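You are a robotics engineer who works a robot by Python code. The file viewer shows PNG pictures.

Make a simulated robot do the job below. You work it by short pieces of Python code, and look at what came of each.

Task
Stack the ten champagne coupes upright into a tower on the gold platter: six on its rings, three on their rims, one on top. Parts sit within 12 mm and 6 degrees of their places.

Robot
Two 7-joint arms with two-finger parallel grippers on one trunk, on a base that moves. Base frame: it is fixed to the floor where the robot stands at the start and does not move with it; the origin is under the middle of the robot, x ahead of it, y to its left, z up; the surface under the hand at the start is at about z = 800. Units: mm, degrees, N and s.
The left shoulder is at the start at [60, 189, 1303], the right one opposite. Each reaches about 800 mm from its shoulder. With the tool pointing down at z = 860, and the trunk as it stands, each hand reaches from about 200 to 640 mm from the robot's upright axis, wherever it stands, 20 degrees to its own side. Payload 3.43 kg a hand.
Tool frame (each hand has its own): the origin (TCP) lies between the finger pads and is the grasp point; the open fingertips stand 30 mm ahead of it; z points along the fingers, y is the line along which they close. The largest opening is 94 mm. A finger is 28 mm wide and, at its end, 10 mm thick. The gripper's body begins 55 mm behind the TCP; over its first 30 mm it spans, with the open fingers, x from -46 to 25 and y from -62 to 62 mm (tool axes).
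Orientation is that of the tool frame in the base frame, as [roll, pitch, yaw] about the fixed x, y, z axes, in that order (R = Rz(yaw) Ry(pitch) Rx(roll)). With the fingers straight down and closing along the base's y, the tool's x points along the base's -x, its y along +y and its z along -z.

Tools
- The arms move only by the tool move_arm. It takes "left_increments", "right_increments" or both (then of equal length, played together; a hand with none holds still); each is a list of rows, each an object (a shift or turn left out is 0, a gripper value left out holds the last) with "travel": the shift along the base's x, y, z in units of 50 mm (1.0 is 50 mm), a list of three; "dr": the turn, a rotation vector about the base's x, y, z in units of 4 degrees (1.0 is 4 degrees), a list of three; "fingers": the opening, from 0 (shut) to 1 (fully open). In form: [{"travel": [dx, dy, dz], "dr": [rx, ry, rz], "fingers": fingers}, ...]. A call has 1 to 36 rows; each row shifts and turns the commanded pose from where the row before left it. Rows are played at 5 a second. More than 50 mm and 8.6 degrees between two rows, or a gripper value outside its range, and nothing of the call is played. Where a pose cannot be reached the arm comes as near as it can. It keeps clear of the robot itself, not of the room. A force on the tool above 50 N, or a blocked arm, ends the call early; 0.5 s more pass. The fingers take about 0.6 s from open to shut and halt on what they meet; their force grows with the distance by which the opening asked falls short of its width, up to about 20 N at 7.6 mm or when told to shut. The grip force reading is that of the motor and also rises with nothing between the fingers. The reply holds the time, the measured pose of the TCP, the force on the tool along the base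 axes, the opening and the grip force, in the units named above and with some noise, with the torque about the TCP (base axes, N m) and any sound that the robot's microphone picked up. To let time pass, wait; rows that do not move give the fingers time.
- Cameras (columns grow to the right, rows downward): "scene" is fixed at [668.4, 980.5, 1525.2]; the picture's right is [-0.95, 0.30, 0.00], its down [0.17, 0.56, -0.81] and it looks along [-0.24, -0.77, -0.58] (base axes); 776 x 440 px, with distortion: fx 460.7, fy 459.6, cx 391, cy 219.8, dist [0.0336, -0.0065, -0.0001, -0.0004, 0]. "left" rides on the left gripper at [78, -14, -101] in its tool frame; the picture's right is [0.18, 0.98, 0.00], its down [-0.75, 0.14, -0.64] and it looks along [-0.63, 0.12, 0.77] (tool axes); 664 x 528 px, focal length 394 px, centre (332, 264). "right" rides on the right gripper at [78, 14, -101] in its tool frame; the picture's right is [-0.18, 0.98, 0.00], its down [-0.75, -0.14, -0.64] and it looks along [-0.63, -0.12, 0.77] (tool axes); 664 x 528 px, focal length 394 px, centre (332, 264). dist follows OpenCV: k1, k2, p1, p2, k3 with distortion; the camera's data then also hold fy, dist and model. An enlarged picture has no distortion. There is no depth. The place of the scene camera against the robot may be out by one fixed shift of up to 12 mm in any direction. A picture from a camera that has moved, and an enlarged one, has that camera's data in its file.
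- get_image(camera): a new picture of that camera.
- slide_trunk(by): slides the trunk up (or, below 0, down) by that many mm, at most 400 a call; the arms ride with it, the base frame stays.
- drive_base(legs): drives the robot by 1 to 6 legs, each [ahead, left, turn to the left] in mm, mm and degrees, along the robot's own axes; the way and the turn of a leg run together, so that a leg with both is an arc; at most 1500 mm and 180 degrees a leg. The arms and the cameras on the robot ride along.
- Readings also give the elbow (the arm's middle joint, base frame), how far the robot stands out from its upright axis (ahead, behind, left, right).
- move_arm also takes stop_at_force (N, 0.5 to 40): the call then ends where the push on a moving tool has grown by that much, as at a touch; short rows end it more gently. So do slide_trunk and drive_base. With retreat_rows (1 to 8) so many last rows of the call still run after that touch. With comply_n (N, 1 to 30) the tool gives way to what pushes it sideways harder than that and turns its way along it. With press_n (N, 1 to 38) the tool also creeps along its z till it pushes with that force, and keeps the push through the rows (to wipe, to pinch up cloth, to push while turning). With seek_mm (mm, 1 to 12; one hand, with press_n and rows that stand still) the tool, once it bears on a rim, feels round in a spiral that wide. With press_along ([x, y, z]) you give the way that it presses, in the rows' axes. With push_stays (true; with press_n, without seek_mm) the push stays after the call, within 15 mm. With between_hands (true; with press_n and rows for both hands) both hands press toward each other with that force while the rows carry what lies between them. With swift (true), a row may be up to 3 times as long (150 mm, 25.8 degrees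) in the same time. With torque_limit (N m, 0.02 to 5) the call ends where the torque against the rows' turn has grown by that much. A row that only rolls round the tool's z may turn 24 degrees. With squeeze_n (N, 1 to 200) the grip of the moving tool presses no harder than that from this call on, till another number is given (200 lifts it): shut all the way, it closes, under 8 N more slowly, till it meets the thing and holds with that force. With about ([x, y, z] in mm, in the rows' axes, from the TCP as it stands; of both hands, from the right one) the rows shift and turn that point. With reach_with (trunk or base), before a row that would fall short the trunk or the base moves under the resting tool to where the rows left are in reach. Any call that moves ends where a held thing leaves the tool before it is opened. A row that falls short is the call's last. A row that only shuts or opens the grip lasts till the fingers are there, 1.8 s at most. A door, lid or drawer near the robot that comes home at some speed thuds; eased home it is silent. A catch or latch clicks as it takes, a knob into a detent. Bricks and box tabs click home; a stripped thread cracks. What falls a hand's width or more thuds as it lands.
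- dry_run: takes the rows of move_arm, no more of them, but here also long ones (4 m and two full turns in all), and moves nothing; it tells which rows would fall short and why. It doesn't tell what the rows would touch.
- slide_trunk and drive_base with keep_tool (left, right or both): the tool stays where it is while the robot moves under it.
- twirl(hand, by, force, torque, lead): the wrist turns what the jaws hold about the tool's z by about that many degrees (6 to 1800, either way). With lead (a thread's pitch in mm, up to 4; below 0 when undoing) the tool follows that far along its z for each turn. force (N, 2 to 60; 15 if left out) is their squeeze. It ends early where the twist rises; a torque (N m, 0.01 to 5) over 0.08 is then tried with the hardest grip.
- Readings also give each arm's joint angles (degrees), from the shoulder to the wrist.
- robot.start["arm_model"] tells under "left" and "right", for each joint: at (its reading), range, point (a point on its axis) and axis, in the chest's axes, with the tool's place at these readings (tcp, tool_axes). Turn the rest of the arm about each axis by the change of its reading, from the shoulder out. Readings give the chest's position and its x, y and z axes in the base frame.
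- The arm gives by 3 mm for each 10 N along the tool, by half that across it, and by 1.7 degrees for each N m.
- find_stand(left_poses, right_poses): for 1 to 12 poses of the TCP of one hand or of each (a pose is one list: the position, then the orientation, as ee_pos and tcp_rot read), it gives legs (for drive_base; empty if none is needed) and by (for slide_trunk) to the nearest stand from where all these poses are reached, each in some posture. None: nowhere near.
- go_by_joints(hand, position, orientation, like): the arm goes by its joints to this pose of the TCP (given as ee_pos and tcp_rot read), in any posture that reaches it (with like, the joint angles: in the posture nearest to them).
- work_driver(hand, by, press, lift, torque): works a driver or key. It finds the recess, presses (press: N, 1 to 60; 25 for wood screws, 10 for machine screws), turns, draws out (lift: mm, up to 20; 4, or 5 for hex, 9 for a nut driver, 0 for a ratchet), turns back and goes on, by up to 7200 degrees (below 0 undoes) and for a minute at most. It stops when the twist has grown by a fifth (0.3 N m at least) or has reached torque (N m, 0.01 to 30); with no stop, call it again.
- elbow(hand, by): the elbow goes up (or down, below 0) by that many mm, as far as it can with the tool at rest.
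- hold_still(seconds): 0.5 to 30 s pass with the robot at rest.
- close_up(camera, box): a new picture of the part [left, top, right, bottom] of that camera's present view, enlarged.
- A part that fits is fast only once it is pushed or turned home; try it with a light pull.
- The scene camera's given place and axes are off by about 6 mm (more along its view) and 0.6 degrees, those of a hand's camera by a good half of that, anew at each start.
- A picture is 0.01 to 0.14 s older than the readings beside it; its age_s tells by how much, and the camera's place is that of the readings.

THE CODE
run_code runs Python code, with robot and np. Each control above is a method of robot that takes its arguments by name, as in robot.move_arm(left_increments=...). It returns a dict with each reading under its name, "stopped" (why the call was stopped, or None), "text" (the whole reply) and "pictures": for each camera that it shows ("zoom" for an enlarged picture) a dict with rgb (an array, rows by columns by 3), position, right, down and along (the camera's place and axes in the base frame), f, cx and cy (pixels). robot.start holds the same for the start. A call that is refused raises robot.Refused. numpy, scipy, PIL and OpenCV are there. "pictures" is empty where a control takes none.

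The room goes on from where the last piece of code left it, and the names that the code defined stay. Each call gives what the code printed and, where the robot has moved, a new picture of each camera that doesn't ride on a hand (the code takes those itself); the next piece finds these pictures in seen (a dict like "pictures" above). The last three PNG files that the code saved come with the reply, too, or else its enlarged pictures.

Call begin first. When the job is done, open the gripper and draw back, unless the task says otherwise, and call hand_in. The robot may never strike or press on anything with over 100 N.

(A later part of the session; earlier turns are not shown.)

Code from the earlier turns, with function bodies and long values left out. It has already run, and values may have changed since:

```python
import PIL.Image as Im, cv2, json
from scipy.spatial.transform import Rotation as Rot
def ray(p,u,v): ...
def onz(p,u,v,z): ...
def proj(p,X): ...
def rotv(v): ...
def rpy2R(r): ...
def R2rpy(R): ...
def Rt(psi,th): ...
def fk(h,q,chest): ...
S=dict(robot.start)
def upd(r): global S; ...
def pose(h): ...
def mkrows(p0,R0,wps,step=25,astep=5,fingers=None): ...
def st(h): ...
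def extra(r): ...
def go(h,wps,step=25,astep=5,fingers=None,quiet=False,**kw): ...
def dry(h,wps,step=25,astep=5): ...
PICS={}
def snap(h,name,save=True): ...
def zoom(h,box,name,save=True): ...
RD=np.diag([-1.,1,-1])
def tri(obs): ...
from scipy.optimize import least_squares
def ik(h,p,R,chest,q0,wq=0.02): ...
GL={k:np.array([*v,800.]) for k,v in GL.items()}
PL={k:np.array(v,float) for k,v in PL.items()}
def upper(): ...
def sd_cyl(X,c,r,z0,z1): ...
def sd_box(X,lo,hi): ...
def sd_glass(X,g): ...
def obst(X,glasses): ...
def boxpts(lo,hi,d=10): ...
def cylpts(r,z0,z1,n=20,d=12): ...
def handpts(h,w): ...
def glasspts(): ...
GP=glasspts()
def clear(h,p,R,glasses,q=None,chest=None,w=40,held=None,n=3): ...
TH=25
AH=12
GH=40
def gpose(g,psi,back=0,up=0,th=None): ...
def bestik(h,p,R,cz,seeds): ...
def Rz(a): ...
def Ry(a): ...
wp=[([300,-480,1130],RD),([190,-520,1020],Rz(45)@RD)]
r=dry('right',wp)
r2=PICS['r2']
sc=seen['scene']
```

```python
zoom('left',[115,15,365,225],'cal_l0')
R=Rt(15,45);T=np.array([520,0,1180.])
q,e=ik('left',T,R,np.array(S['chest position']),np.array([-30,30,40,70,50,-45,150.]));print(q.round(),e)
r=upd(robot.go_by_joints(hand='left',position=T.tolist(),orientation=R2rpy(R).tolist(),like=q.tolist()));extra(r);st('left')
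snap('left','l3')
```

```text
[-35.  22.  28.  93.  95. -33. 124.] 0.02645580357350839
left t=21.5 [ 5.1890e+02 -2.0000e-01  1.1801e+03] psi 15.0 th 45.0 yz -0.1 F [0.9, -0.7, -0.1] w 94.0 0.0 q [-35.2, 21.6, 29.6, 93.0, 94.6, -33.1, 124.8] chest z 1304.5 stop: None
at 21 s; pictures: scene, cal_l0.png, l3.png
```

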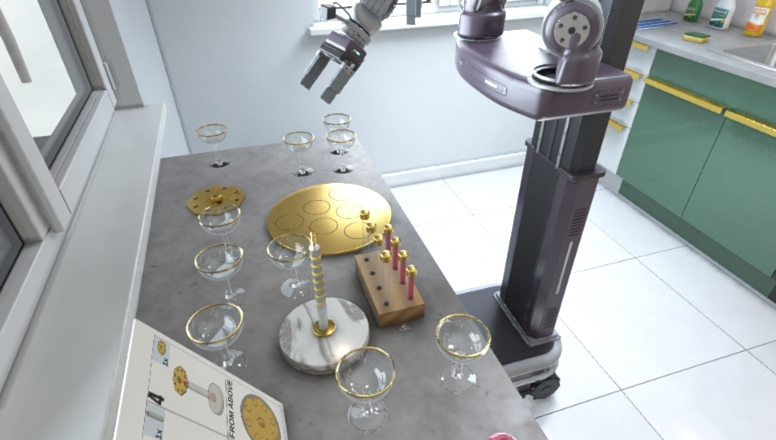

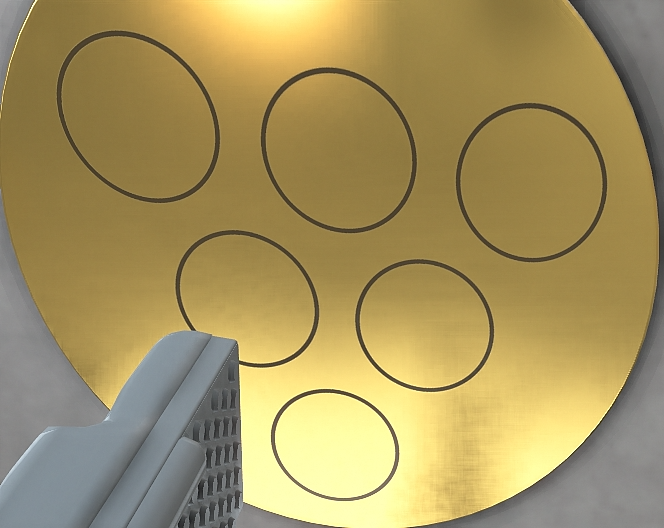

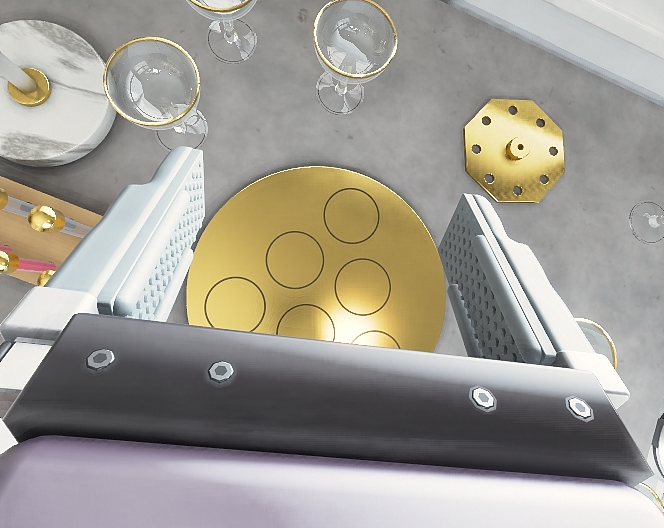

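```python
np.set_printoptions(suppress=True,precision=2,linewidth=170)
r=upd(robot.slide_trunk(by=-100));extra(r);st('left');snap('left','c_a',False)
r=upd(robot.drive_base(legs=[[-90,0,0]]));extra(r);st('left');print(S['robot x, y, heading'],S['chest position'],S['chest axes']);snap('left','c_b')
def cl(h,w=94,ex=(),held=None):
    p,R=pose(h)
    ch=np.array(S['chest position']);Ax=np.array(S['chest axes']).T
    P,A,t,_=fk(h,S[h+'_joint angles'],np.zeros(3));P=P@Ax.T+ch
    X=np.concatenate([np.linspace(P[5],P[3],12),np.linspace(P[3],P[2],6)]);rad=np.r_[np.full(11,48),np.full(7,65)]
    o=obst(X,{k:v for k,v in GL.items() if k not in ex})
    print('  arm',[(k,round(float(np.min(v-rad)))) for k,v in sorted(o.items(),key=lambda kv:np.min(kv[1]-rad))[:3]],clear(h,p,R,{k:v for k,v in GL.items() if k not in ex},w=w,held=held))
V=[([450,-20,1020],Rt(10,45)),([430,-60,960],Rt(15,35)),([400,-30,940],Rt(0,25)),([470,-30,1000],Rt(35,50)),([480,0,1010],Rt(-15,50))]
dry('left',V)
for v in V: print(clear('left',np.array(v[0]),v[1],GL,w=94))
```

```text
left t=23.4 [ 520.2    0.3 1079.9] psi 14.8 th 45.0 yz -0.0 F [-0.4, -0.1, -0.2] w 94.0 0.1 q [-35.1, 21.3, 30.0, 92.7, 94.8, -32.9, 124.4] chest z 1204.3 stop: None
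left t=25.1 [ 432.4    0.4 1080.4] psi 15.0 th 45.0 yz -0.1 F [-0.6, -0.5, 0.7] w 94.0 0.2 q [-35.1, 21.3, 30.0, 92.8, 94.8, -32.9, 124.3] chest z 1204.9 stop: None
[-86.7, -1.9, 0.3] [-87.8, -2.1, 1204.9] [[1.0, 0.0018, -0.0012], [-0.0018, 1.0, 0.0016], [0.0012, -0.0016, 1.0]]
29 every row is in reach
[('hand:pinsC', 152), ('hand:pinsP', 160), ('hand:platter', 183)]
[('hand:R2', 120), ('hand:platter', 125), ('hand:table', 131)]
[('hand:platter', 109), ('hand:table', 115), ('hand:R2', 152)]
[('hand:R2', 157), ('hand:pinsC', 159), ('hand:platter', 162)]
[('hand:pinsC', 131), ('hand:pinsP', 141), ('hand:platter', 172)]
at 25 s; pictures: scene, c_b.png
```

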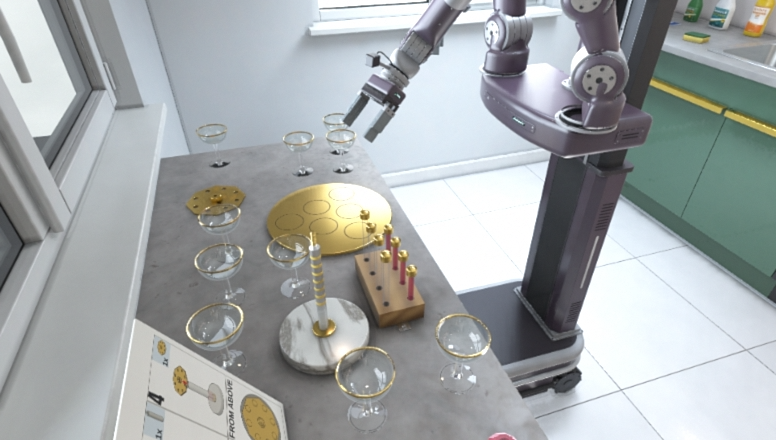

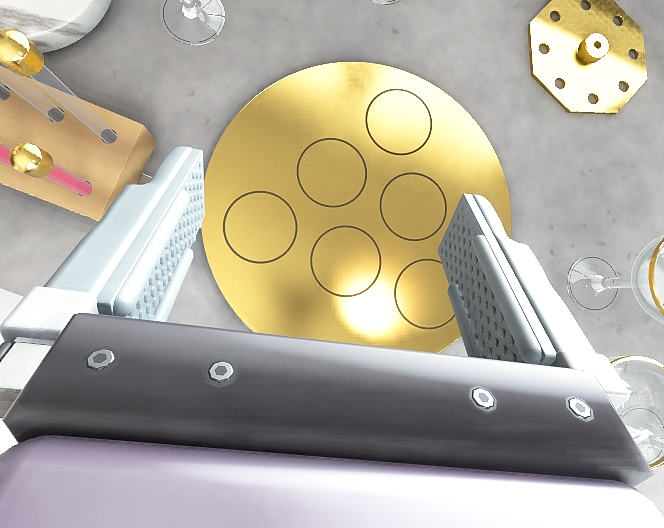

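```python
for i,v in enumerate(V):
    go('left',[v]);cl('left');upd(robot.hold_still(seconds=0.5));snap('left','c_%d'%i,False)
Im.fromarray(np.vstack([np.hstack([PICS['c_0']['rgb'],PICS['c_1']['rgb']]),np.hstack([PICS['c_2']['rgb'],PICS['c_3']['rgb']])])).save('m.png')
```

```text
>> left joints allow a turn about the tool's z of: [310.0, -80.0]
left t=26.3 [ 448.8  -19.4 1020.2] psi 10.0 th 44.9 yz 0.1 F [-1.1, 0.0, 0.3] w 94.0 0.1 q [-34.8, 29.1, 36.1, 83.5, 82.9, -30.0, 133.4] chest z 1204.9 stop: None
  arm [('R2', 293), ('pinsC', 296), ('pinsP', 297)] [('hand:pinsC', 152), ('hand:pinsP', 160), ('hand:platter', 183)]
   >> left joints allow a turn about the tool's z of: [330.0, -50.0]
left t=28.0 [430.1 -60.4 959.4] psi 15.3 th 35.2 yz -0.3 F [-0.6, 0.5, -0.4] w 94.0 0.1 q [-44.6, 41.8, 41.5, 71.2, 80.2, -45.8, 148.4] chest z 1204.2 stop: None
  arm [('R2', 211), ('table', 237), ('platter', 242)] [('hand:R2', 120), ('hand:platter', 124), ('hand:table', 130)]
   >> left joints allow a turn about the tool's z of: [350.0, 0.0]
left t=29.7 [401.  -29.4 940.2] psi -0.0 th 25.1 yz 0.2 F [-0.1, 0.4, -0.9] w 94.0 0.0 q [-41.7, 34.6, 60.3, 75.1, 45.2, -57.8, 172.6] chest z 1204.4 stop: None
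  arm [('table', 207), ('platter', 216), ('pinsP', 265)] [('hand:platter', 109), ('hand:table', 115), ('hand:R2', 153)]
   >> left joints allow a turn about the tool's z of: [290.0, -60.0]
left t=32.5 [468.6 -29.6 999.9] psi 34.9 th 49.8 yz 0.0 F [-0.6, -0.5, 0.0] w 94.0 0.0 q [-37.0, 48.1, 21.0, 68.5, 120.9, -45.5, 116.3] chest z 1204.4 stop: None
  arm [('R2', 239), ('R3', 294), ('platter', 305)] [('hand:R2', 157), ('hand:pinsC', 159), ('hand:platter', 162)]
   >> left joints allow a turn about the tool's z of: [340.0, -150.0]
left t=35.3 [ 479.5   -0.3 1010.4] psi -14.7 th 50.2 yz -0.4 F [0.0, 0.7, -0.1] w 94.0 0.1 q [-22.1, 21.1, 52.9, 68.6, 63.9, -5.2, 121.2] chest z 1204.5 stop: None
  arm [('pinsC', 226), ('pinsP', 237), ('block', 304)] [('hand:pinsC', 131), ('hand:pinsP', 142), ('hand:platter', 172)]
at 36 s; pictures: scene, m.png
```

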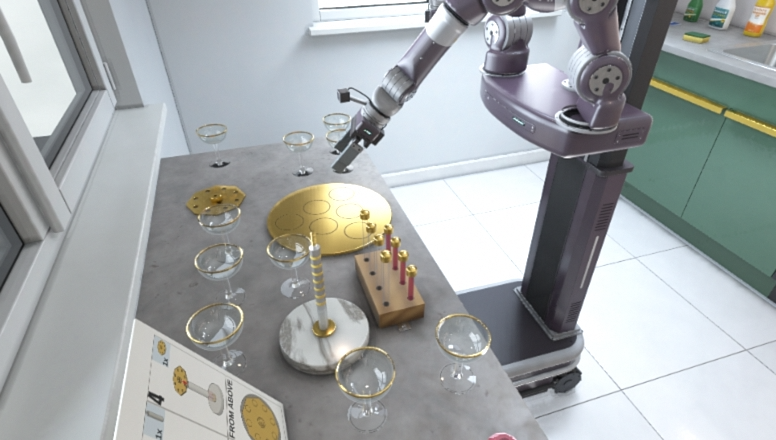

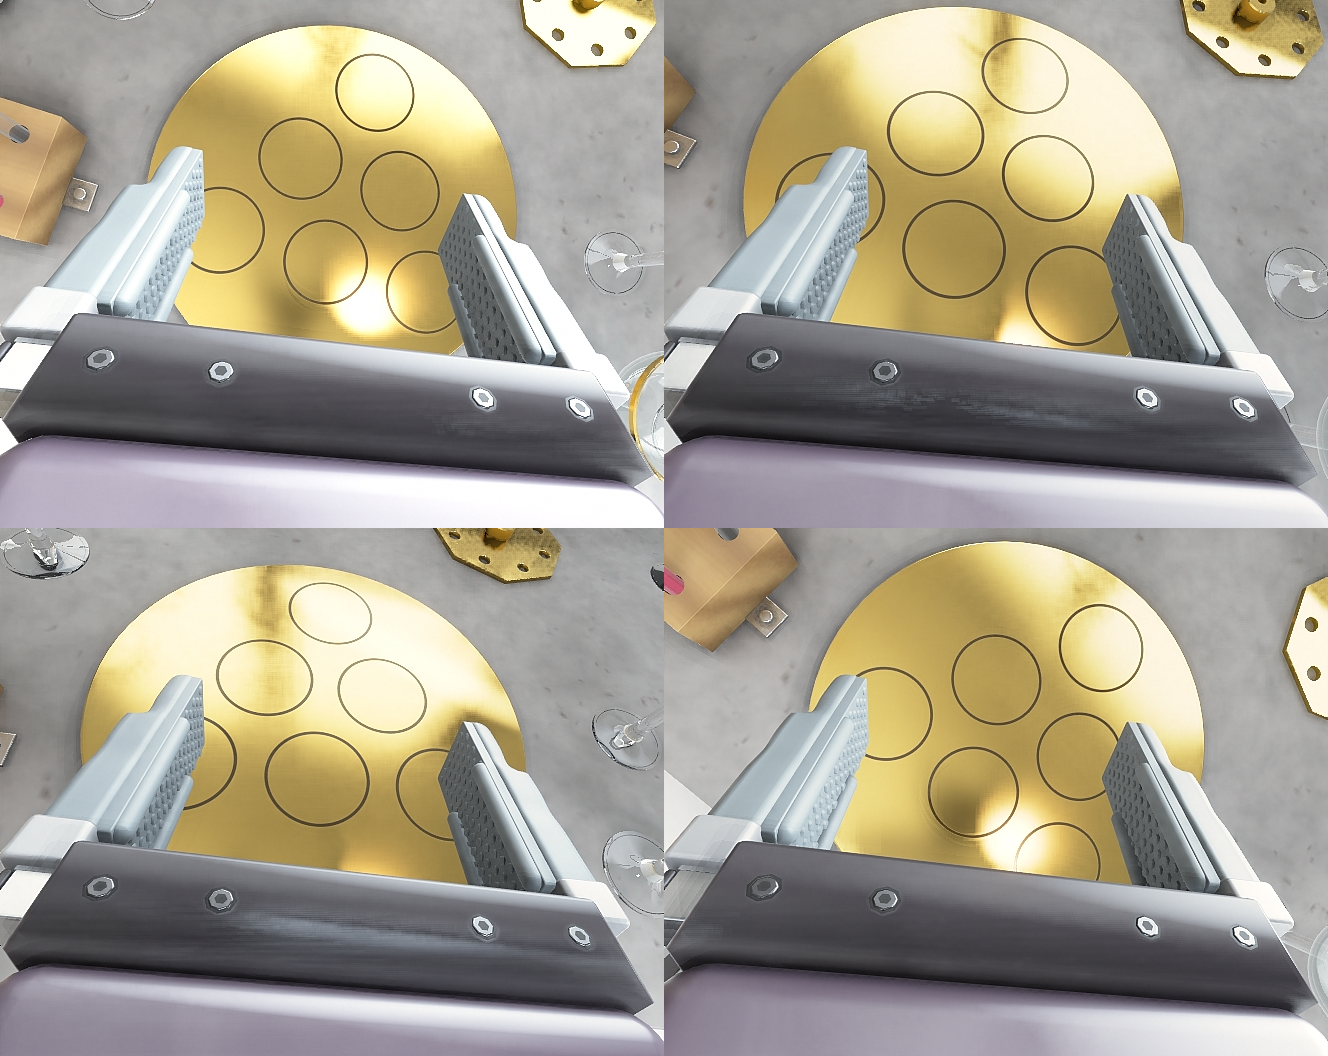

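```python
from scipy.ndimage import map_coordinates, gaussian_filter, gaussian_filter1d
CAL={'left':np.zeros(6),'right':np.zeros(6)}
def cam(p,cal=None):
    if p['hand']=='scene': return p
    c=CAL[p['hand']] if cal is None else cal
    t,R=p['pose'];dR=R@rotv(np.radians(c[3:6]))@R.T
    return dict(position=p['position']+R@c[:3],right=dR@p['right'],down=dR@p['down'],along=dR@p['along'],f=p['f'],cx=p['cx']-.5,cy=p['cy']-.5)
def onzs(c,uv,z):
    d=c['along']+np.outer((uv[:,0]-c['cx'])/c['f'],c['right'])+np.outer((uv[:,1]-c['cy'])/c['f'],c['down'])
    return c['position']+d*((z-c['position'][2])/d[:,2])[:,None]
def fitc(xy,r=None,fs=0.4):
    A=np.c_[2*xy,np.ones(len(xy))];s=np.linalg.lstsq(A,(xy**2).sum(1),rcond=None)[0]
    x0=[s[0],s[1],np.sqrt(s[2]+s[0]**2+s[1]**2)]
    if r is None: s=least_squares(lambda x:np.hypot(*(xy-x[:2]).T)-x[2],x0,loss='cauchy',f_scale=fs);return s.x,s.fun
    s=least_squares(lambda x:np.hypot(*(xy-x[:2]).T)-r,x0[:2],loss='cauchy',f_scale=fs);return np.r_[s.x,r],s.fun
def ringpts(p,c0,r0=35.5,span=9,n=72):
    c=cam(p);im=p['rgb'].astype(float);g=gaussian_filter(im[...,0]*.5+im[...,1]*.5,.6);yel=gaussian_filter(im[...,0]-im[...,2],1)
    out=[];rr=np.arange(r0-span-3,r0+span+3.01,.1)
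    for a in np.arange(n)*2*np.pi/n:
        uv=proj(c,np.c_[c0[0]+rr*np.cos(a),c0[1]+rr*np.sin(a),np.full(len(rr),c0[2])])
        if uv.min()<2 or uv[:,0].max()>g.shape[1]-3 or uv[:,1].max()>g.shape[0]-3: continue
        v=map_coordinates(g,uv.T[::-1],order=1);y=map_coordinates(yel,uv.T[::-1],order=1)
        v=gaussian_filter1d(v,4);sc=np.minimum(v[:-60],v[60:])-v[30:-30];i=np.argmax(sc)
        j=i+30;j=j-6+np.argmin(v[j-6:j+7])
        if sc[i]>18 and y[i]>30 and y[i+60]>30: out.append(uv[j])
    out=np.array(out)
    if len(out)<15: return None
    x,e=fitc(onzs(c,out,c0[2])[:,:2]);m=np.abs(e)<1.0
    return (out[m],x) if m.sum()>=20 else None
OBS=[]
for n in['l1','l2','cal_l0','l3','c_a','c_b','c_0','c_1','c_2','c_3','c_4']:
    s=''
    for k in'ABCDEF':
        o=ringpts(PICS[n],PL[k])
        if o is not None: OBS.append((n,k,o[0]));s+=' %s %s(%d)'%(k,o[1].round(1),len(o[0]))
    print(n,s)
def bundle(OBS,h,per=True):
    names=sorted(set(o[0] for o in OBS))
    def f(x):
        res=[]
        for n,k,uv in OBS:
            i='ABCDEF'.index(k);X=onzs(cam(PICS[n],x[:6]),uv,x[6])
            res.append(np.hypot(*(X[:,:2]-x[8+2*i:10+2*i]).T)-x[7])
        return np.r_[np.concatenate(res),x[:3]/3,x[3:6]/.3]
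    x0=np.r_[np.zeros(6),806,35.5,np.concatenate([PL[k][:2] for k in'ABCDEF'])]
    s=least_squares(f,x0,loss='soft_l1',f_scale=.5);x=s.x
    print('cal',x[:6],'z',x[6],'r',x[7],'rms',s.fun.std());print(x[8:].reshape(6,2))
    for n in names:
        d=[]
        for nn,k,uv in OBS:
            if nn==n:
                i='ABCDEF'.index(k);c,_=fitc(onzs(cam(PICS[n],x[:6]),uv,x[6])[:,:2],x[7]);d.append(c[:2]-x[8+2*i:10+2*i])
        print(n,np.mean(d,0),np.std(d,0))
    return x
x=bundle(OBS,'left')
```

```text
l1  A [635.3 -35.4  36.1](68) C [553.    9.3  36.1](72) F [470.5  53.9  36.2](39)
l2  A [631.9 -33.7  36. ](67) B [552.2 -82.6  36.1](62) C [549.8  11.1  36. ](72) D [ 472.3 -131.4   36.1](72) E [469.9 -37.8  36.1](72) F [467.5  55.9  36.1](72)
cal_l0  A [631.9 -33.6  36. ](72) B [552.2 -82.5  36.1](62) C [549.8  11.1  36.1](72) D [ 472.2 -131.4   36.1](67) E [469.9 -37.8  36.1](72) F [467.5  55.8  36.1](72)
l3  A [630.6 -35.5  36.1](72) B [550.6 -84.1  36.1](72) C [548.5   9.5  36.1](72) E [468.5 -39.   35.9](32) F [466.4  54.4  36. ](55)
c_a  A [630.1 -34.4  36. ](72) B [550.6 -83.2  36. ](67) C [548.1  10.2  35.9](72) E [468.5 -38.5  35.9](24) F [466.   54.7  35.9](48)
c_b  A [631.3 -33.3  36.1](52) B [551.4 -82.1  36.1](72) C [549.   11.5  36.1](72) D [ 471.3 -130.8   36.1](45) E [469.  -37.3  36.1](60) F [466.6  56.3  36. ](72)
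c_0  A [631.4 -33.8  36.2](51) B [551.4 -82.8  36.2](72) C [548.9  11.1  36.1](72) D [ 471.1 -131.7   36.2](41) E [468.7 -37.9  36.2](61) F [466.4  55.8  36.1](49)
c_1  A [631.6 -32.8  36.3](71) B [551.2 -81.9  36.3](72) C [548.8  12.2  36.2](72) D [ 470.7 -130.8   36.3](55) E [468.4 -36.8  36.2](72) F [466.1  57.1  36.1](36)
c_2  A [633.7 -32.8  36.4](44) B [553.2 -81.7  36.4](55) C [550.7  12.5  36.3](72) D [ 472.5 -130.7   36.4](37) E [470.2 -36.4  36.3](72) F [467.9  57.7  36.3](32)
c_3  A [633.2 -33.8  36.3](68) B [552.9 -83.   36.3](56) C [550.3  11.1  36.3](72) D [ 472.5 -132.2   36.3](28) E [470.  -38.1  36.2](63) F [467.5  55.8  36.2](49)
c_4  A [631.5 -32.9  36.3](72) B [551.4 -82.1  36.3](72) C [548.8  12.   36.2](72) D [ 471.1 -131.2   36.2](32) E [468.6 -37.2  36.2](56) F [466.1  56.7  36.2](72)
cal [-1.62  1.67  1.86 -0.07  0.1   0.63] z 807.2028384100663 r 35.79183840993344 rms 0.49809827099696974
[[ 629.76  -34.01]
 [ 549.99  -81.67]
 [ 548.68   11.16]
 [ 470.19 -129.43]
 [ 468.83  -36.59]
 [ 467.39   56.37]]
c_0 [-0.11 -0.5 ] [0.09 0.09]
c_1 [-0.36 -0.11] [0.08 0.04]
c_2 [1.13 0.42] [0.25 0.11]
c_3 [ 1.24 -0.85] [0.15 0.09]
c_4 [0.07 0.34] [0.18 0.06]
c_a [-0.39 -0.07] [0.22 0.33]
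c_b [-0.33  0.56] [0.09 0.16]
cal_l0 [-0.11 -0.07] [0.09 0.1 ]
l1 [0.32 0.43] [0.04 0.07]
l2 [-0.09 -0.08] [0.09 0.11]
l3 [-0.01 -0.12] [0.07 0.12]
at 36 s; pictures: none, as the robot has not moved
```

```python
CAL['left']=x[:6].copy();ZP=807.0
for i,k in enumerate('ABCDEF'): PL[k]=np.r_[x[8+2*i:10+2*i],ZP]
RING={k:PL[k].copy() for k in'ABCDEF'};upper()
def sim(h,wps,w=40,ex=(),held=None,q0=None,start=None,chest=None,verbose=True):
    p,R=pose(h) if start is None else start
    q=np.array(S[h+'_joint angles'] if q0 is None else q0,float);ch=np.array(S['chest position'] if chest is None else chest,float)
    G={k:v for k,v in GL.items() if k not in ex};ok=999
    for wp in wps:
        _,path=mkrows(p,R,[wp[:2]],15,4);best={};em=0;j7=0
        for pp,RR in path:
            q,e=ik(h,pp,RR,ch,q);em=max(em,e);j7=max(j7,abs(q[6]))
            for k,v in clear(h,pp,RR,G,q,ch,w=w,held=held,n=8): best[k]=min(best.get(k,999),v)
        p,R=path[-1]
        if verbose: print('  sim',p.round(),'err %.1f j7 %.0f'%(em,j7),q.round(),sorted(best.items(),key=lambda t:t[1])[:5])
    return q
def drive(x,y,hd=0):
    bx,by,bh=S['robot x, y, heading'];d=Rz(-bh)[:2,:2]@np.array([x-bx,y-by])
    r=upd(robot.drive_base(legs=[[float(d[0]),float(d[1]),float(hd-bh) if abs(hd-bh)>1 else 0.]]));extra(r);print('base',S['robot x, y, heading'],S['stopped'])
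go('left',[([450,-20,1060],Rt(15,35))])
drive(90,0);st('left');cl('left')
wp=[gpose(GL['L6'],15,back=130,up=110,th=30),gpose(GL['L6'],15,back=100,up=30),gpose(GL['L6'],15,back=90),gpose(GL['L6'],15)]
sim('left',wp,ex=['L6']);dry('left',wp)
go('left',wp[:1]);cl('left');snap('left','p0')
```

```text
>> left joints allow a turn about the tool's z of: [320.0, -60.0]
left t=37.7 [ 449.9  -18.6 1060.4] psi 14.8 th 34.7 yz 0.2 F [0.6, 0.2, 0.8] w 94.0 0.0 q [-38.4, 17.7, 54.3, 70.8, 85.7, -41.2, 133.1] chest z 1204.0 stop: None
base [85.1, 4.4, 0.3] None
left t=39.6 [ 628.1  -17.1 1059.7] psi 14.9 th 34.8 yz 0.1 F [-0.3, 0.5, -0.1] w 94.0 0.1 q [-38.3, 17.8, 54.3, 70.7, 85.6, -41.1, 133.1] chest z 1203.6 stop: None
  arm [('pinsC', 271), ('R2', 272), ('R3', 295)] [('hand:L6', 159), ('hand:L3', 165), ('hand:pinsC', 190)]
  sim [650.  12. 956.] err 0.0 j7 150 [-34.  34.  63.  55.  67. -45. 150.] [('hand:L3', 114), ('hand:platter', 123), ('hand:table', 129), ('hand:L5', 144), ('hand:pinsC', 156)]
  sim [679.  19. 875.] err 0.0 j7 155 [-32.  58.  57.  39.  60. -49. 155.] [('hand:platter', 47), ('hand:table', 50), ('hand:L3', 95), ('wrist:platter', 98), ('wrist:table', 104)]
  sim [689.  22. 845.] err 0.0 j7 155 [-31.  67.  53.  33.  60. -48. 155.] [('hand:table', 20), ('hand:platter', 21), ('wrist:platter', 68), ('wrist:table', 74), ('arm:platter', 78)]
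  sim [775.  45. 845.] err 0.0 j7 153 [-23.  86.  30.  24.  64. -38. 140.] [('hand:table', 20), ('hand:platter', 21), ('wrist:platter', 68), ('wrist:table', 74), ('hand:L5', 77)]
15 every row is in reach
   >> left joints allow a turn about the tool's z of: [330.0, -40.0]
left t=41.0 [648.8  12.5 955.4] psi 15.2 th 30.1 yz -0.1 F [0.5, -0.3, -0.2] w 94.0 0.1 q [-34.1, 33.8, 63.3, 55.3, 67.5, -45.0, 150.4] chest z 1204.9 stop: None
  arm [('pinsC', 192), ('platter', 206), ('pinsP', 209)] [('hand:L6', 81), ('hand:L3', 87), ('hand:platter', 122)]
at 41 s; pictures: scene, p0.png
```

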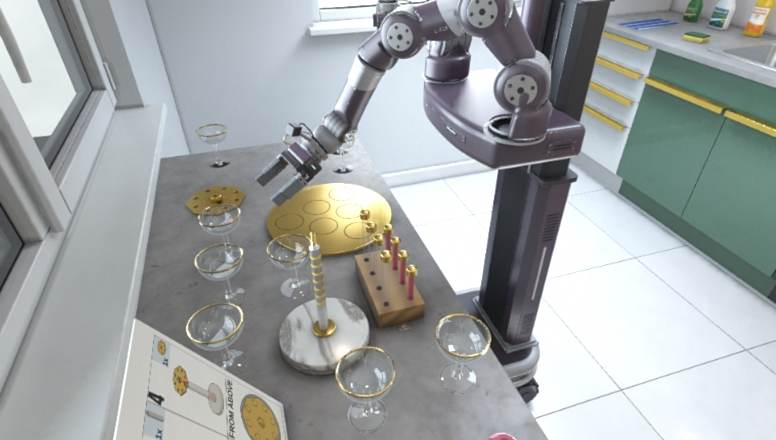

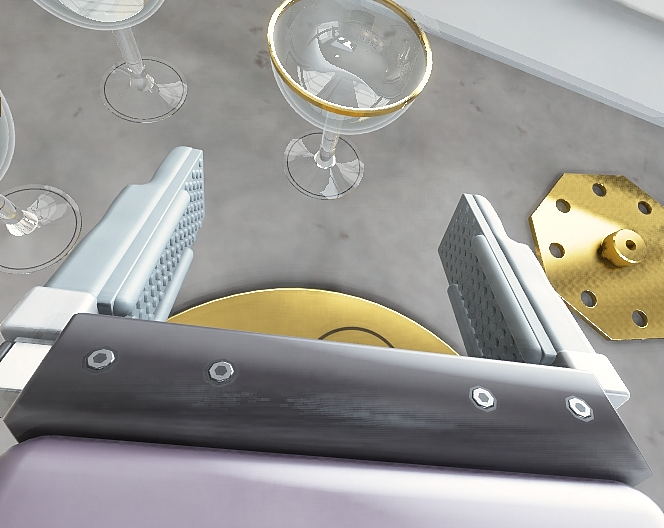

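```python
def rimpts(p,c0,r0=45,span=10,n=90,mask=None):
    c=cam(p);im=gaussian_filter(p['rgb'].astype(float),(.6,.6,0))
    gold=(im[...,0]*.6+im[...,1]*.4-im[...,2])/(im[...,0]+40)
    out=[];W=[];rr=np.arange(r0-span,r0+span+.01,.1)
    for a in np.arange(n)*2*np.pi/n:
        uv=proj(c,np.c_[c0[0]+rr*np.cos(a),c0[1]+rr*np.sin(a),np.full(len(rr),c0[2])])
        ok=(uv.min(1)>1)&(uv[:,0]<gold.shape[1]-2)&(uv[:,1]<gold.shape[0]-2)
        if ok.sum()<60: continue
        uv=uv[ok];v=map_coordinates(gold,uv.T[::-1],order=1);i=np.argmax(v)
        if v[i]<.15: continue
        b=np.percentile(v,20);th=max(b+.4*(v[i]-b),.08)
        if v[i]-b<.12: continue
        lo=i;hi=i
        while lo>0 and v[lo]>th: lo-=1
        while hi<len(v)-1 and v[hi]>th: hi+=1
        if lo==0 or hi==len(v)-1 or hi-lo>80: continue
        out.append((uv[lo]+uv[hi])/2)
    return np.array(out)
def draw(p,name,circles=(),pts=None,sc=1):
    im=p['rgb'].copy();c=cam(p)
    if sc!=1: im=cv2.resize(im,None,fx=sc,fy=sc,interpolation=cv2.INTER_CUBIC)
    for (cc,r,col) in circles:
        a=np.arange(0,360,4)*np.pi/180
        for u,v in proj(c,np.c_[cc[0]+r*np.cos(a),cc[1]+r*np.sin(a),np.full(len(a),cc[2])]):
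            if abs(u)<5000 and abs(v)<5000: cv2.circle(im,(int(round((u+.5)*sc-.5)),int(round((v+.5)*sc-.5))),1,col,-1)
    if pts is not None:
        for u,v in pts: cv2.circle(im,(int(round((u+.5)*sc-.5)),int(round((v+.5)*sc-.5))),1,(0,0,255),-1)
    if name: Im.fromarray(im).save(name+'.png')
    return im
go('left',[([715,30,1010],Rt(15,35))]);cl('left');snap('left','p1')
go('left',[gpose(GL['L6'],15,back=110,up=100),gpose(GL['L6'],15,back=100,up=40)]);cl('left');snap('left','p2')
O=[]
for n in['l3','p0','p1','p2']:
    uv=rimpts(PICS[n],GL['L6']+[0,0,113.5])
    if len(uv)>10:
        xx,e=fitc(onzs(cam(PICS[n]),uv,913.5)[:,:2]);print(n,len(uv),xx,e.std());O.append((n,uv[np.abs(e)<1.5]))
def fitrim(O,x0):
    def f(x): return np.concatenate([np.hypot(*(onzs(cam(PICS[n]),uv,x[2])[:,:2]-x[:2]).T)-x[3] for n,uv in O])
    s=least_squares(f,x0,loss='soft_l1',f_scale=.4);return s.x,s.fun.std()
print(fitrim(O,[786,48,913,45]))
```

```text
>> left joints allow a turn about the tool's z of: [320.0, -70.0]
left t=42.2 [ 715.1   31.4 1012.7] psi 14.9 th 34.7 yz -0.0 F [0.4, 0.6, -1.0] w 94.0 0.0 q [-26.6, 35.1, 49.0, 56.5, 77.9, -33.7, 131.0] chest z 1204.9 stop: None
  arm [('pinsC', 211), ('L3', 241), ('L6', 243)] [('hand:L6', 74), ('hand:L5', 106), ('hand:L3', 111)]
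   >> left joints allow a turn about the tool's z of: [340.0, -20.0]
left t=44.2 [677.8  18.2 883.1] psi 15.0 th 25.1 yz 0.0 F [-0.5, 0.1, -0.2] w 94.0 0.2 q [-32.1, 55.6, 58.8, 39.0, 61.2, -49.0, 154.5] chest z 1204.9 stop: None
  arm [('platter', 118), ('table', 124), ('pinsC', 161)] [('hand:L6', 48), ('hand:platter', 55), ('hand:table', 58)]
l3 47 [781.63  41.95  44.18] 0.24443455477805975
p0 50 [783.16  43.04  43.69] 0.395217238771833
p1 79 [782.74  42.63  43.9 ] 0.2932437661383365
(array([782.35,  42.66, 914.  ,  43.77]), np.float64(0.6830889013439401))
at 44 s; pictures: scene, p1.png, p2.png
```

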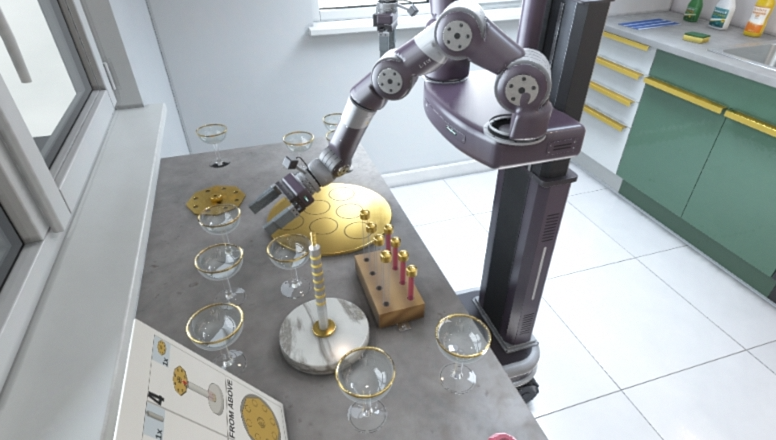

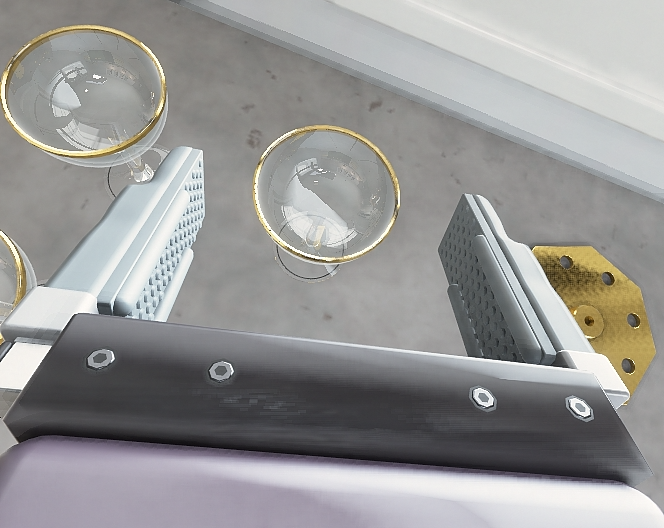

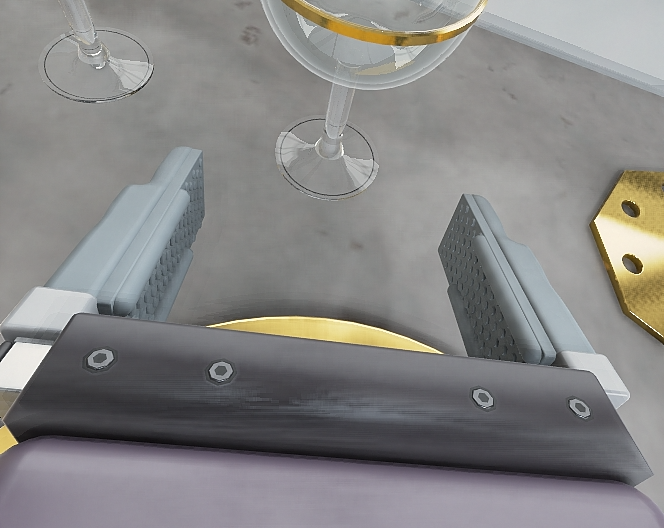

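```python
GL['L6']=np.array([782.5,42.7,800]);g=GL['L6']
p=zoom('left',[230,0,500,214],'p2z',False)
draw(p,'d',[(g+[0,0,1.5],32,(255,0,0)),(g+[0,0,114],45,(255,0,0)),(g+[0,0,40],4.5,(0,255,0)),(g+[0,0,20],4.5,(0,255,0)),(g+[0,0,87],34,(0,0,255)),(g+[0,0,98],42,(0,255,255))])
zoom('scene',[185,190,335,290],'sz')
```

```text
at 44 s; pictures: d.png, sz.png
```

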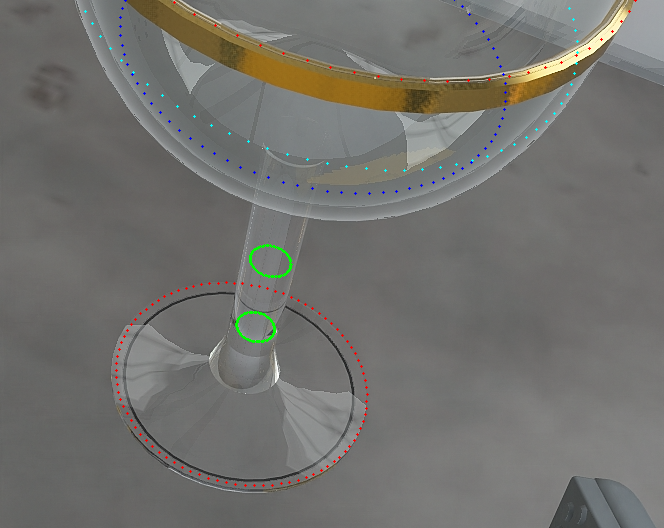

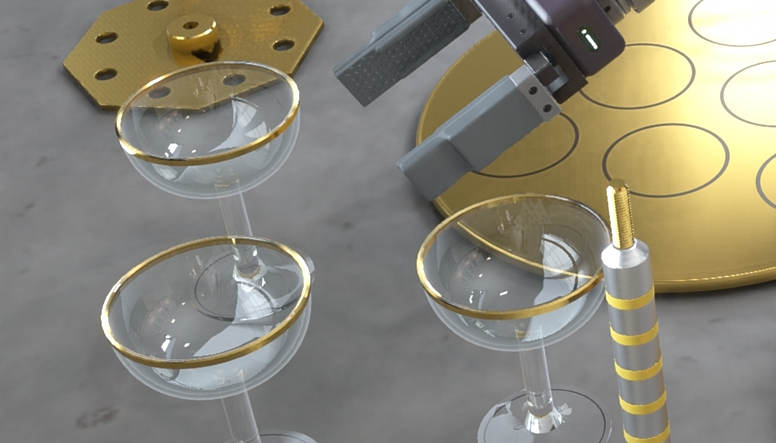

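```python
def bound(c,g,pts):
    hs=np.arange(60,116,5.);out=[]
    for h in hs:
        X=onzs(c,np.array(pts,float),g[2]+h);out.append(np.hypot(*(X[:,:2]-g[:2]).T).min())
    return dict(zip(hs.astype(int).tolist(),np.round(out,1).tolist()))
print(bound(cam(PICS['p2z']),g,[(345,220),(300,215),(250,202),(200,177),(150,136),(110,85),(77,10),(400,217),(450,201),(500,174),(550,129),(600,62)]))
p=zoom('scene',[275,120,325,180],'sz2')
print(p['f'],p['cx'],p['cy'])
```

```text
{60: 8.8, 65: 14.4, 70: 20.2, 75: 26.1, 80: 32.0, 85: 37.1, 90: 40.3, 95: 41.9, 100: 44.2, 105: 44.5, 110: 45.6, 115: 48.5}
3399.4 1057.6 736.2
at 44 s; pictures: sz2.png
```

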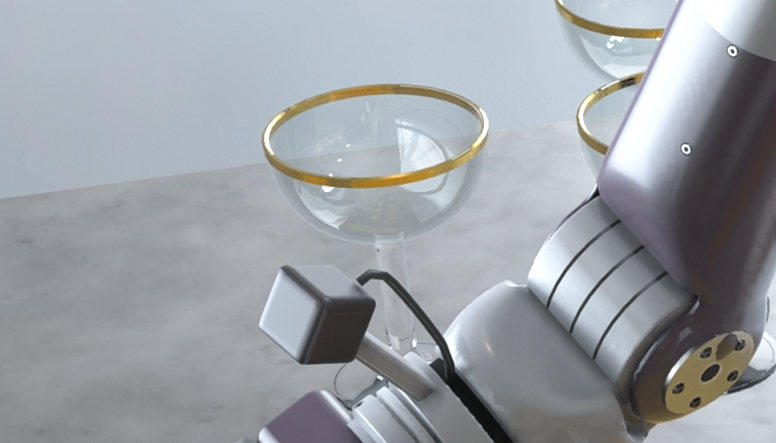

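```python
GH=38
def sd_glass(X,g):
    z=g[2]
    return np.min([sd_cyl(X,g,33,z,z+6),sd_cyl(X,g,6,z,z+76),sd_cyl(X,g,24,z+69,z+75),sd_cyl(X,g,33,z+75,z+83),sd_cyl(X,g,39,z+83,z+90),sd_cyl(X,g,42.5,z+90,z+98),sd_cyl(X,g,45,z+97,z+115.5)],0)
GP=np.concatenate([cylpts(33,0,3,24),cylpts(6,3,75,6),cylpts(27,75,75.1,24),cylpts(37,85,85.1,24),cylpts(42,95,95.1,24),cylpts(45,105,115,36)])
def err(h,p,R):
    p0,R0=pose(h);return p-p0,Rot.from_matrix(R@R0.T).as_rotvec(degrees=True)
def settle(h,p,R,n=4,tol=.5,atol=.25,gain=.8,verbose=False,**kw):
    for i in range(n+1):
        d,a=err(h,p,R)
        if verbose: print('   e',d,a)
        if (np.abs(d).max()<tol and np.abs(a).max()<atol) or i==n: break
        assert np.abs(d).max()<12 and np.abs(a).max()<4,(d,a)
        r=upd(robot.move_arm(**{h+'_increments':[{'travel':(d*gain/50).tolist(),'dr':(a*gain/4).tolist()},{}]},**kw))
        if r['stopped']: print(r['stopped']);break
    print('  settled',d,a,i)
T=gpose(GL['L6'],15,back=70)
go('left',[gpose(GL['L6'],15,back=85),T],step=12,fingers=.55);settle('left',*T,verbose=True);cl('left',w=52)
p=snap('left','p3',False)
draw(p,'d',[(g+[0,0,1.5],32,(255,0,0)),(g+[0,0,114],45,(255,0,0)),(g+[0,0,38],6,(0,255,0))]);
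```

```text
>> left joints allow a turn about the tool's z of: [330.0, -30.0]
left t=45.8 [704.4  21.  843.1] psi 14.9 th 25.2 yz -0.2 F [-0.3, -0.4, 0.9] w 51.8 0.1 q [-29.8, 70.4, 49.4, 30.4, 61.0, -46.2, 151.2] chest z 1204.9 stop: None
   e [-0.02  0.77 -0.03] [-0.15 -0.25  0.25]
   e [-0.52  0.47 -0.13] [-0.05  0.19 -0.2 ]
   e [-0.42 -1.83  0.17] [-0.03  0.1  -0.2 ]
   e [-0.12  0.27 -0.53] [ 0.42 -0.09  0.32]
   e [-0.42 -0.03 -0.43] [-0.12 -0.03  0.23]
  settled [-0.42 -0.03 -0.43] [-0.12 -0.03  0.23] 4
  arm [('platter', 78), ('table', 84), ('pinsC', 142)] [('hand:table', 18), ('hand:platter', 19), ('hand:L6', 34)]
at 48 s; pictures: scene, d.png
```

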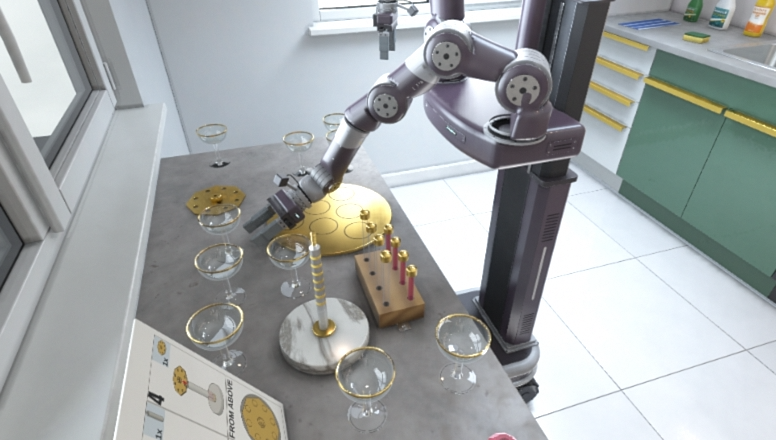

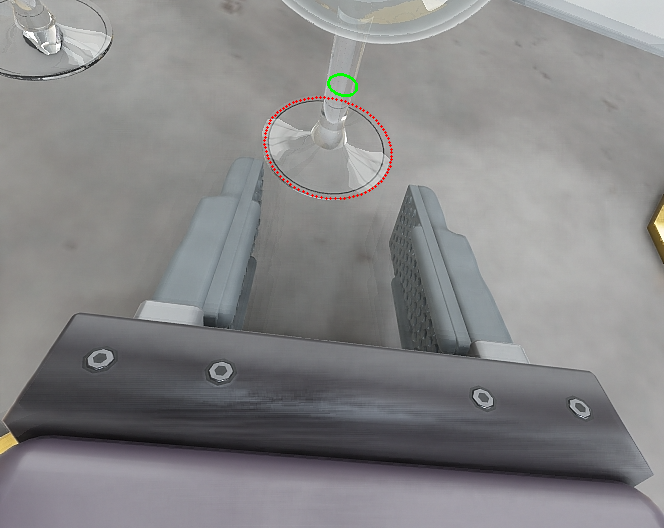

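```python
T=gpose(GL['L6'],15)
go('left',[gpose(GL['L6'],15,back=15),(*T,4)],step=8,stop_at_force=5);settle('left',*T,tol=.7,atol=.4,n=3,verbose=True);cl('left',w=52)
p=snap('left','p4',False)
draw(p,'d',[(g+[0,0,1.5],32,(255,0,0)),(g+[0,0,114],45,(255,0,0)),(g+[0,0,38],6,(0,255,0))]);
zoom('scene',[185,190,305,270],'sz');
```

```text
>> left joints allow a turn about the tool's z of: [320.0, -40.0]
left t=51.2 [771.4  40.3 841.6] psi 15.6 th 25.1 yz -0.3 F [-0.2, 0.4, 0.4] w 51.8 0.1 q [-24.3, 86.0, 30.6, 23.1, 65.5, -39.1, 139.4] chest z 1204.9 stop: None
   e [ 0.59 -0.41  1.47] [-0.22 -0.16 -0.44]
   e [-0.71  1.29 -0.43] [0.04 0.01 0.29]
   e [ 0.49  2.09 -0.43] [0.04 0.01 0.19]
   e [-0.11 -2.11  0.67] [-0.  -0.  -0.3]
  settled [-0.11 -2.11  0.67] [-0.  -0.  -0.3] 3
  arm [('platter', 78), ('table', 84), ('L6', 106)] [('hand:L6', 7), ('hand:table', 17), ('hand:platter', 22)]
at 53 s; pictures: scene, d.png, sz.png
```

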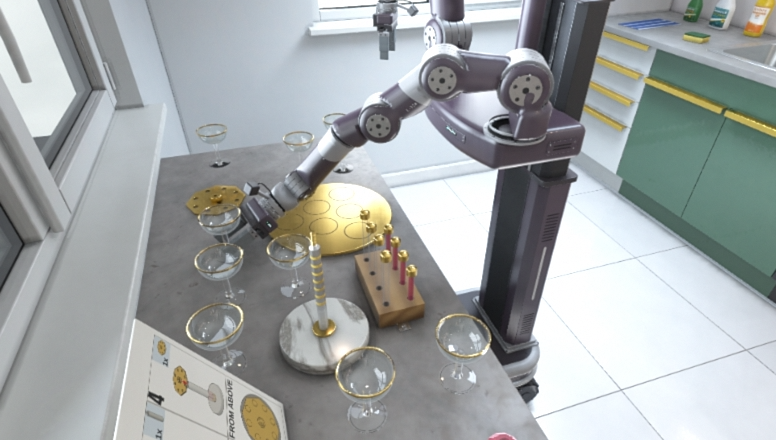

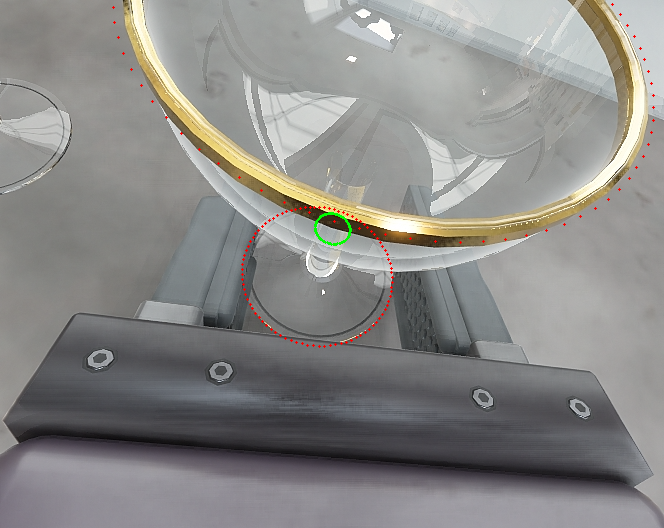

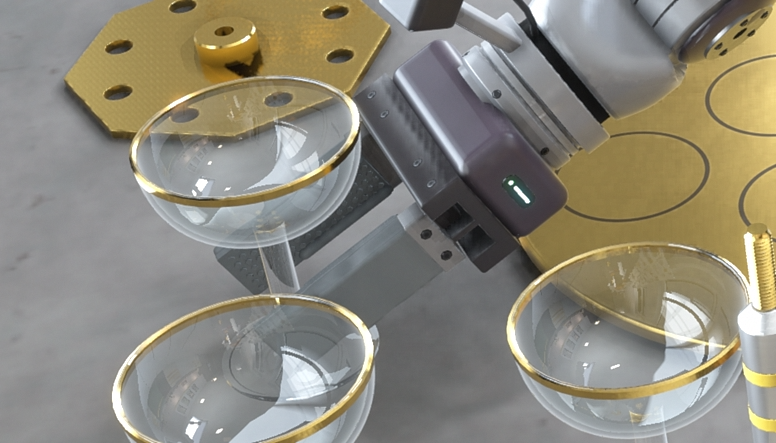

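```python
for i in range(6):
    upd(robot.hold_still(seconds=0.5));print(S['time_s'],err('left',*T),S['left_joint angles'],S['robot x, y, heading'],S['chest position'],S['chest axes'][0])
```

```text
53.6 (array([-0.11, -2.11,  0.77]), array([-0. , -0. , -0.3])) [-24.1, 85.7, 30.9, 23.1, 65.3, -39.0, 139.7] [84.9, 4.4, 0.3] [89.5, -0.2, 1204.9] [1.0, 0.0035, -0.0012]
54.1 (array([-0.11, -2.11,  0.77]), array([-0. , -0. , -0.3])) [-24.1, 85.7, 30.9, 23.1, 65.3, -39.0, 139.7] [84.9, 4.4, 0.3] [89.5, -0.2, 1204.9] [1.0, 0.0035, -0.0012]
54.6 (array([-0.11, -2.11,  0.77]), array([-0. , -0. , -0.3])) [-24.1, 85.7, 30.9, 23.1, 65.3, -39.0, 139.7] [84.9, 4.4, 0.3] [89.5, -0.2, 1204.9] [1.0, 0.0035, -0.0012]
55.1 (array([-0.11, -2.11,  0.77]), array([-0. , -0. , -0.3])) [-24.1, 85.7, 30.9, 23.1, 65.3, -39.0, 139.7] [84.9, 4.4, 0.3] [89.5, -0.2, 1204.9] [1.0, 0.0035, -0.0012]
55.6 (array([-0.11, -2.11,  0.77]), array([-0. , -0. , -0.3])) [-24.1, 85.7, 30.9, 23.1, 65.3, -39.0, 139.7] [84.9, 4.4, 0.3] [89.5, -0.2, 1204.9] [1.0, 0.0035, -0.0012]
56.1 (array([-0.11, -2.11,  0.77]), array([-0. , -0. , -0.3])) [-24.1, 85.7, 30.9, 23.1, 65.3, -39.0, 139.7] [84.9, 4.4, 0.3] [89.5, -0.2, 1204.9] [1.0, 0.0035, -0.0012]
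at 56 s; pictures: scene
```

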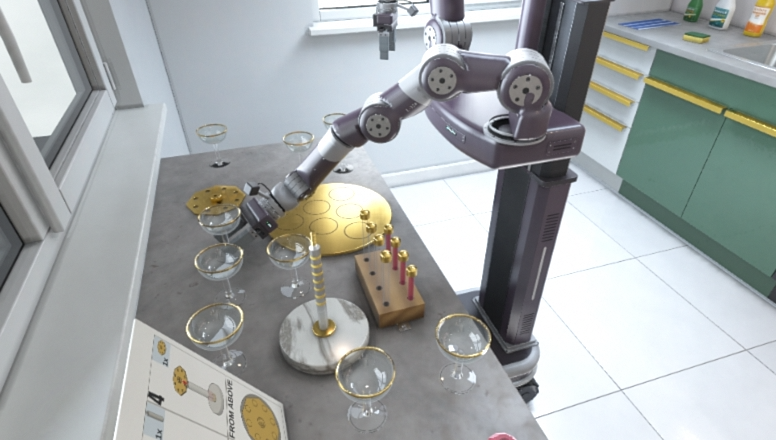

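```python
def step(h,d=(0,0,0),a=(0,0,0),n=1,rest=0,**kw):
    rows=[{'travel':[float(v)/50/n for v in d],'dr':[float(v)/4/n for v in a]} for i in range(n)]+[{} for i in range(rest)]
    r=upd(robot.move_arm(**{h+'_increments':rows},**kw))
    if r['stopped']: print('STOP',r['stopped'])
    return r
for dy in [-.5]*8+[.5]*5:
    step('left',(0,dy,0));print(dy,S['time_s'],*err('left',*T),S['left_joint angles'])
```

```text
-0.5 56.6 [-0.11 -1.61  0.97] [-0.  -0.  -0.3] [-24.1, 85.8, 30.8, 23.1, 65.5, -39.1, 139.6]
-0.5 57.1 [-0.11 -0.11  0.77] [-0.  -0.  -0.3] [-24.2, 85.9, 30.6, 23.0, 65.6, -39.1, 139.5]
-0.5 57.4 [-0.11 -0.01  0.67] [-0.  -0.  -0.3] [-24.2, 85.9, 30.6, 23.0, 65.6, -39.1, 139.5]
-0.5 57.7 [-0.21 -0.01  0.67] [-0.  -0.  -0.3] [-24.2, 85.9, 30.6, 23.0, 65.6, -39.1, 139.5]
-0.5 58.1 [ 1.89 -0.21  1.17] [-0.  -0.  -0.3] [-24.3, 86.1, 30.5, 23.0, 65.7, -39.1, 139.4]
-0.5 58.6 [0.79 0.09 0.67] [-0.  -0.  -0.3] [-24.3, 86.2, 30.3, 23.0, 65.8, -39.1, 139.3]
-0.5 59.1 [0.79 0.39 1.27] [-0.  -0.  -0.3] [-24.4, 86.4, 30.1, 23.0, 66.0, -39.1, 139.2]
-0.5 59.5 [0.19 3.59 0.77] [-0.  -0.  -0.3] [-24.5, 86.1, 30.2, 23.1, 66.0, -39.2, 139.2]
0.5 59.9 [0.19 3.49 1.07] [-0.  -0.  -0.3] [-24.4, 86.2, 30.2, 23.1, 66.0, -39.2, 139.1]
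0.5 60.4 [ 0.79  0.79 -0.03] [-0.  -0.  -0.3] [-24.4, 85.9, 30.6, 23.1, 65.7, -39.2, 139.4]
0.5 60.8 [0.59 0.49 0.17] [-0.  -0.  -0.3] [-24.3, 86.0, 30.5, 23.1, 65.8, -39.2, 139.4]
0.5 61.1 [0.59 0.49 0.17] [-0.  -0.  -0.3] [-24.3, 86.1, 30.4, 23.0, 65.7, -39.1, 139.4]
0.5 61.5 [0.59 0.69 1.77] [-0.04 -0.01 -0.39] [-24.2, 85.8, 30.9, 23.0, 65.4, -39.2, 139.7]
at 62 s; pictures: scene
```

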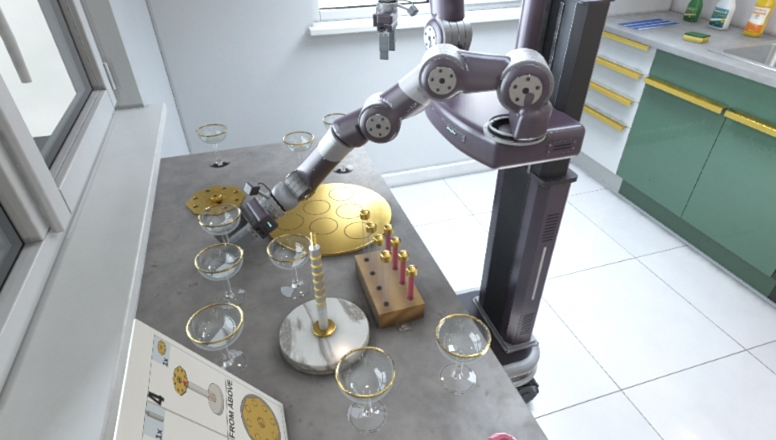

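```python
def rimfit(p,g,zr=114.,r=None,span=8,it=2):
    c0=np.array([g[0],g[1],g[2]+zr])
    for i in range(it):
        uv=rimpts(p,c0,r0=44,span=span,n=180)
        if len(uv)<15: return None
        xx,e=fitc(onzs(cam(p),uv,c0[2])[:,:2],r,fs=.25);c0[:2]=xx[:2]
    return c0,xx[2],int((np.abs(e)<.6).sum()),uv
def intool(p,X): t,R=p['pose'];return R.T@(X-t)
for dy in [0]+[.5]*4+[-.5]*4:
    if dy: step('left',(0,dy,0),rest=1)
    p=snap('left','t',False);t,R=p['pose']
    gg=t+AH*R[:,2]-[0,0,GH]
    c0,rr,n,uv=rimfit(p,gg)
    print(dy,'read err',err('left',*T)[0],'rim rel',c0-t,round(rr,2),n,'fk',fk('left',S['left_joint angles'],np.array(S['chest position']))[2]-T[0])
draw(p,'d',[(c0,rr,(255,0,0))],uv);print(AH*R[:,2])
```

```text
0 read err [0.59 0.69 1.77] rim rel [ 7.54  3.63 70.93] 41.24 71 fk [-1.32 -1.9   2.72]
0.5 read err [0.19 0.19 1.97] rim rel [ 9.89  4.22 70.93] 42.17 71 fk [-0.86 -2.28  2.89]
0.5 read err [ 0.39 -1.21  1.47] rim rel [ 6.38  1.61 70.93] 40.12 72 fk [-1.49 -1.1   1.91]
0.5 read err [ 0.29 -1.41  1.57] rim rel [ 6.46  1.43 70.93] 40.18 70 fk [-0.69 -0.54  2.49]
0.5 read err [ 0.89 -2.71 -0.13] rim rel [ 3.53  0.3  70.93] 38.62 67 fk [-1.19  0.85  3.09]
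-0.5 read err [ 0.69 -2.31 -0.03] rim rel [ 3.38  0.49 70.93] 38.69 67 fk [-1.62  0.05  2.27]
-0.5 read err [ 0.09 -1.11  0.17] rim rel [ 5.39  2.63 70.93] 39.77 71 fk [-1.11 -0.07  2.69]
-0.5 read err [ 0.29 -0.21  1.07] rim rel [ 7.59  3.42 70.91] 40.39 70 fk [-0.19 -1.51  2.56]
-0.5 read err [ 0.19 -0.21  0.77] rim rel [ 6.89  3.39 70.93] 40.0 72 fk [-0.29 -1.51  2.56]
[10.49  2.87 -5.07]
at 66 s; pictures: scene, d.png
```

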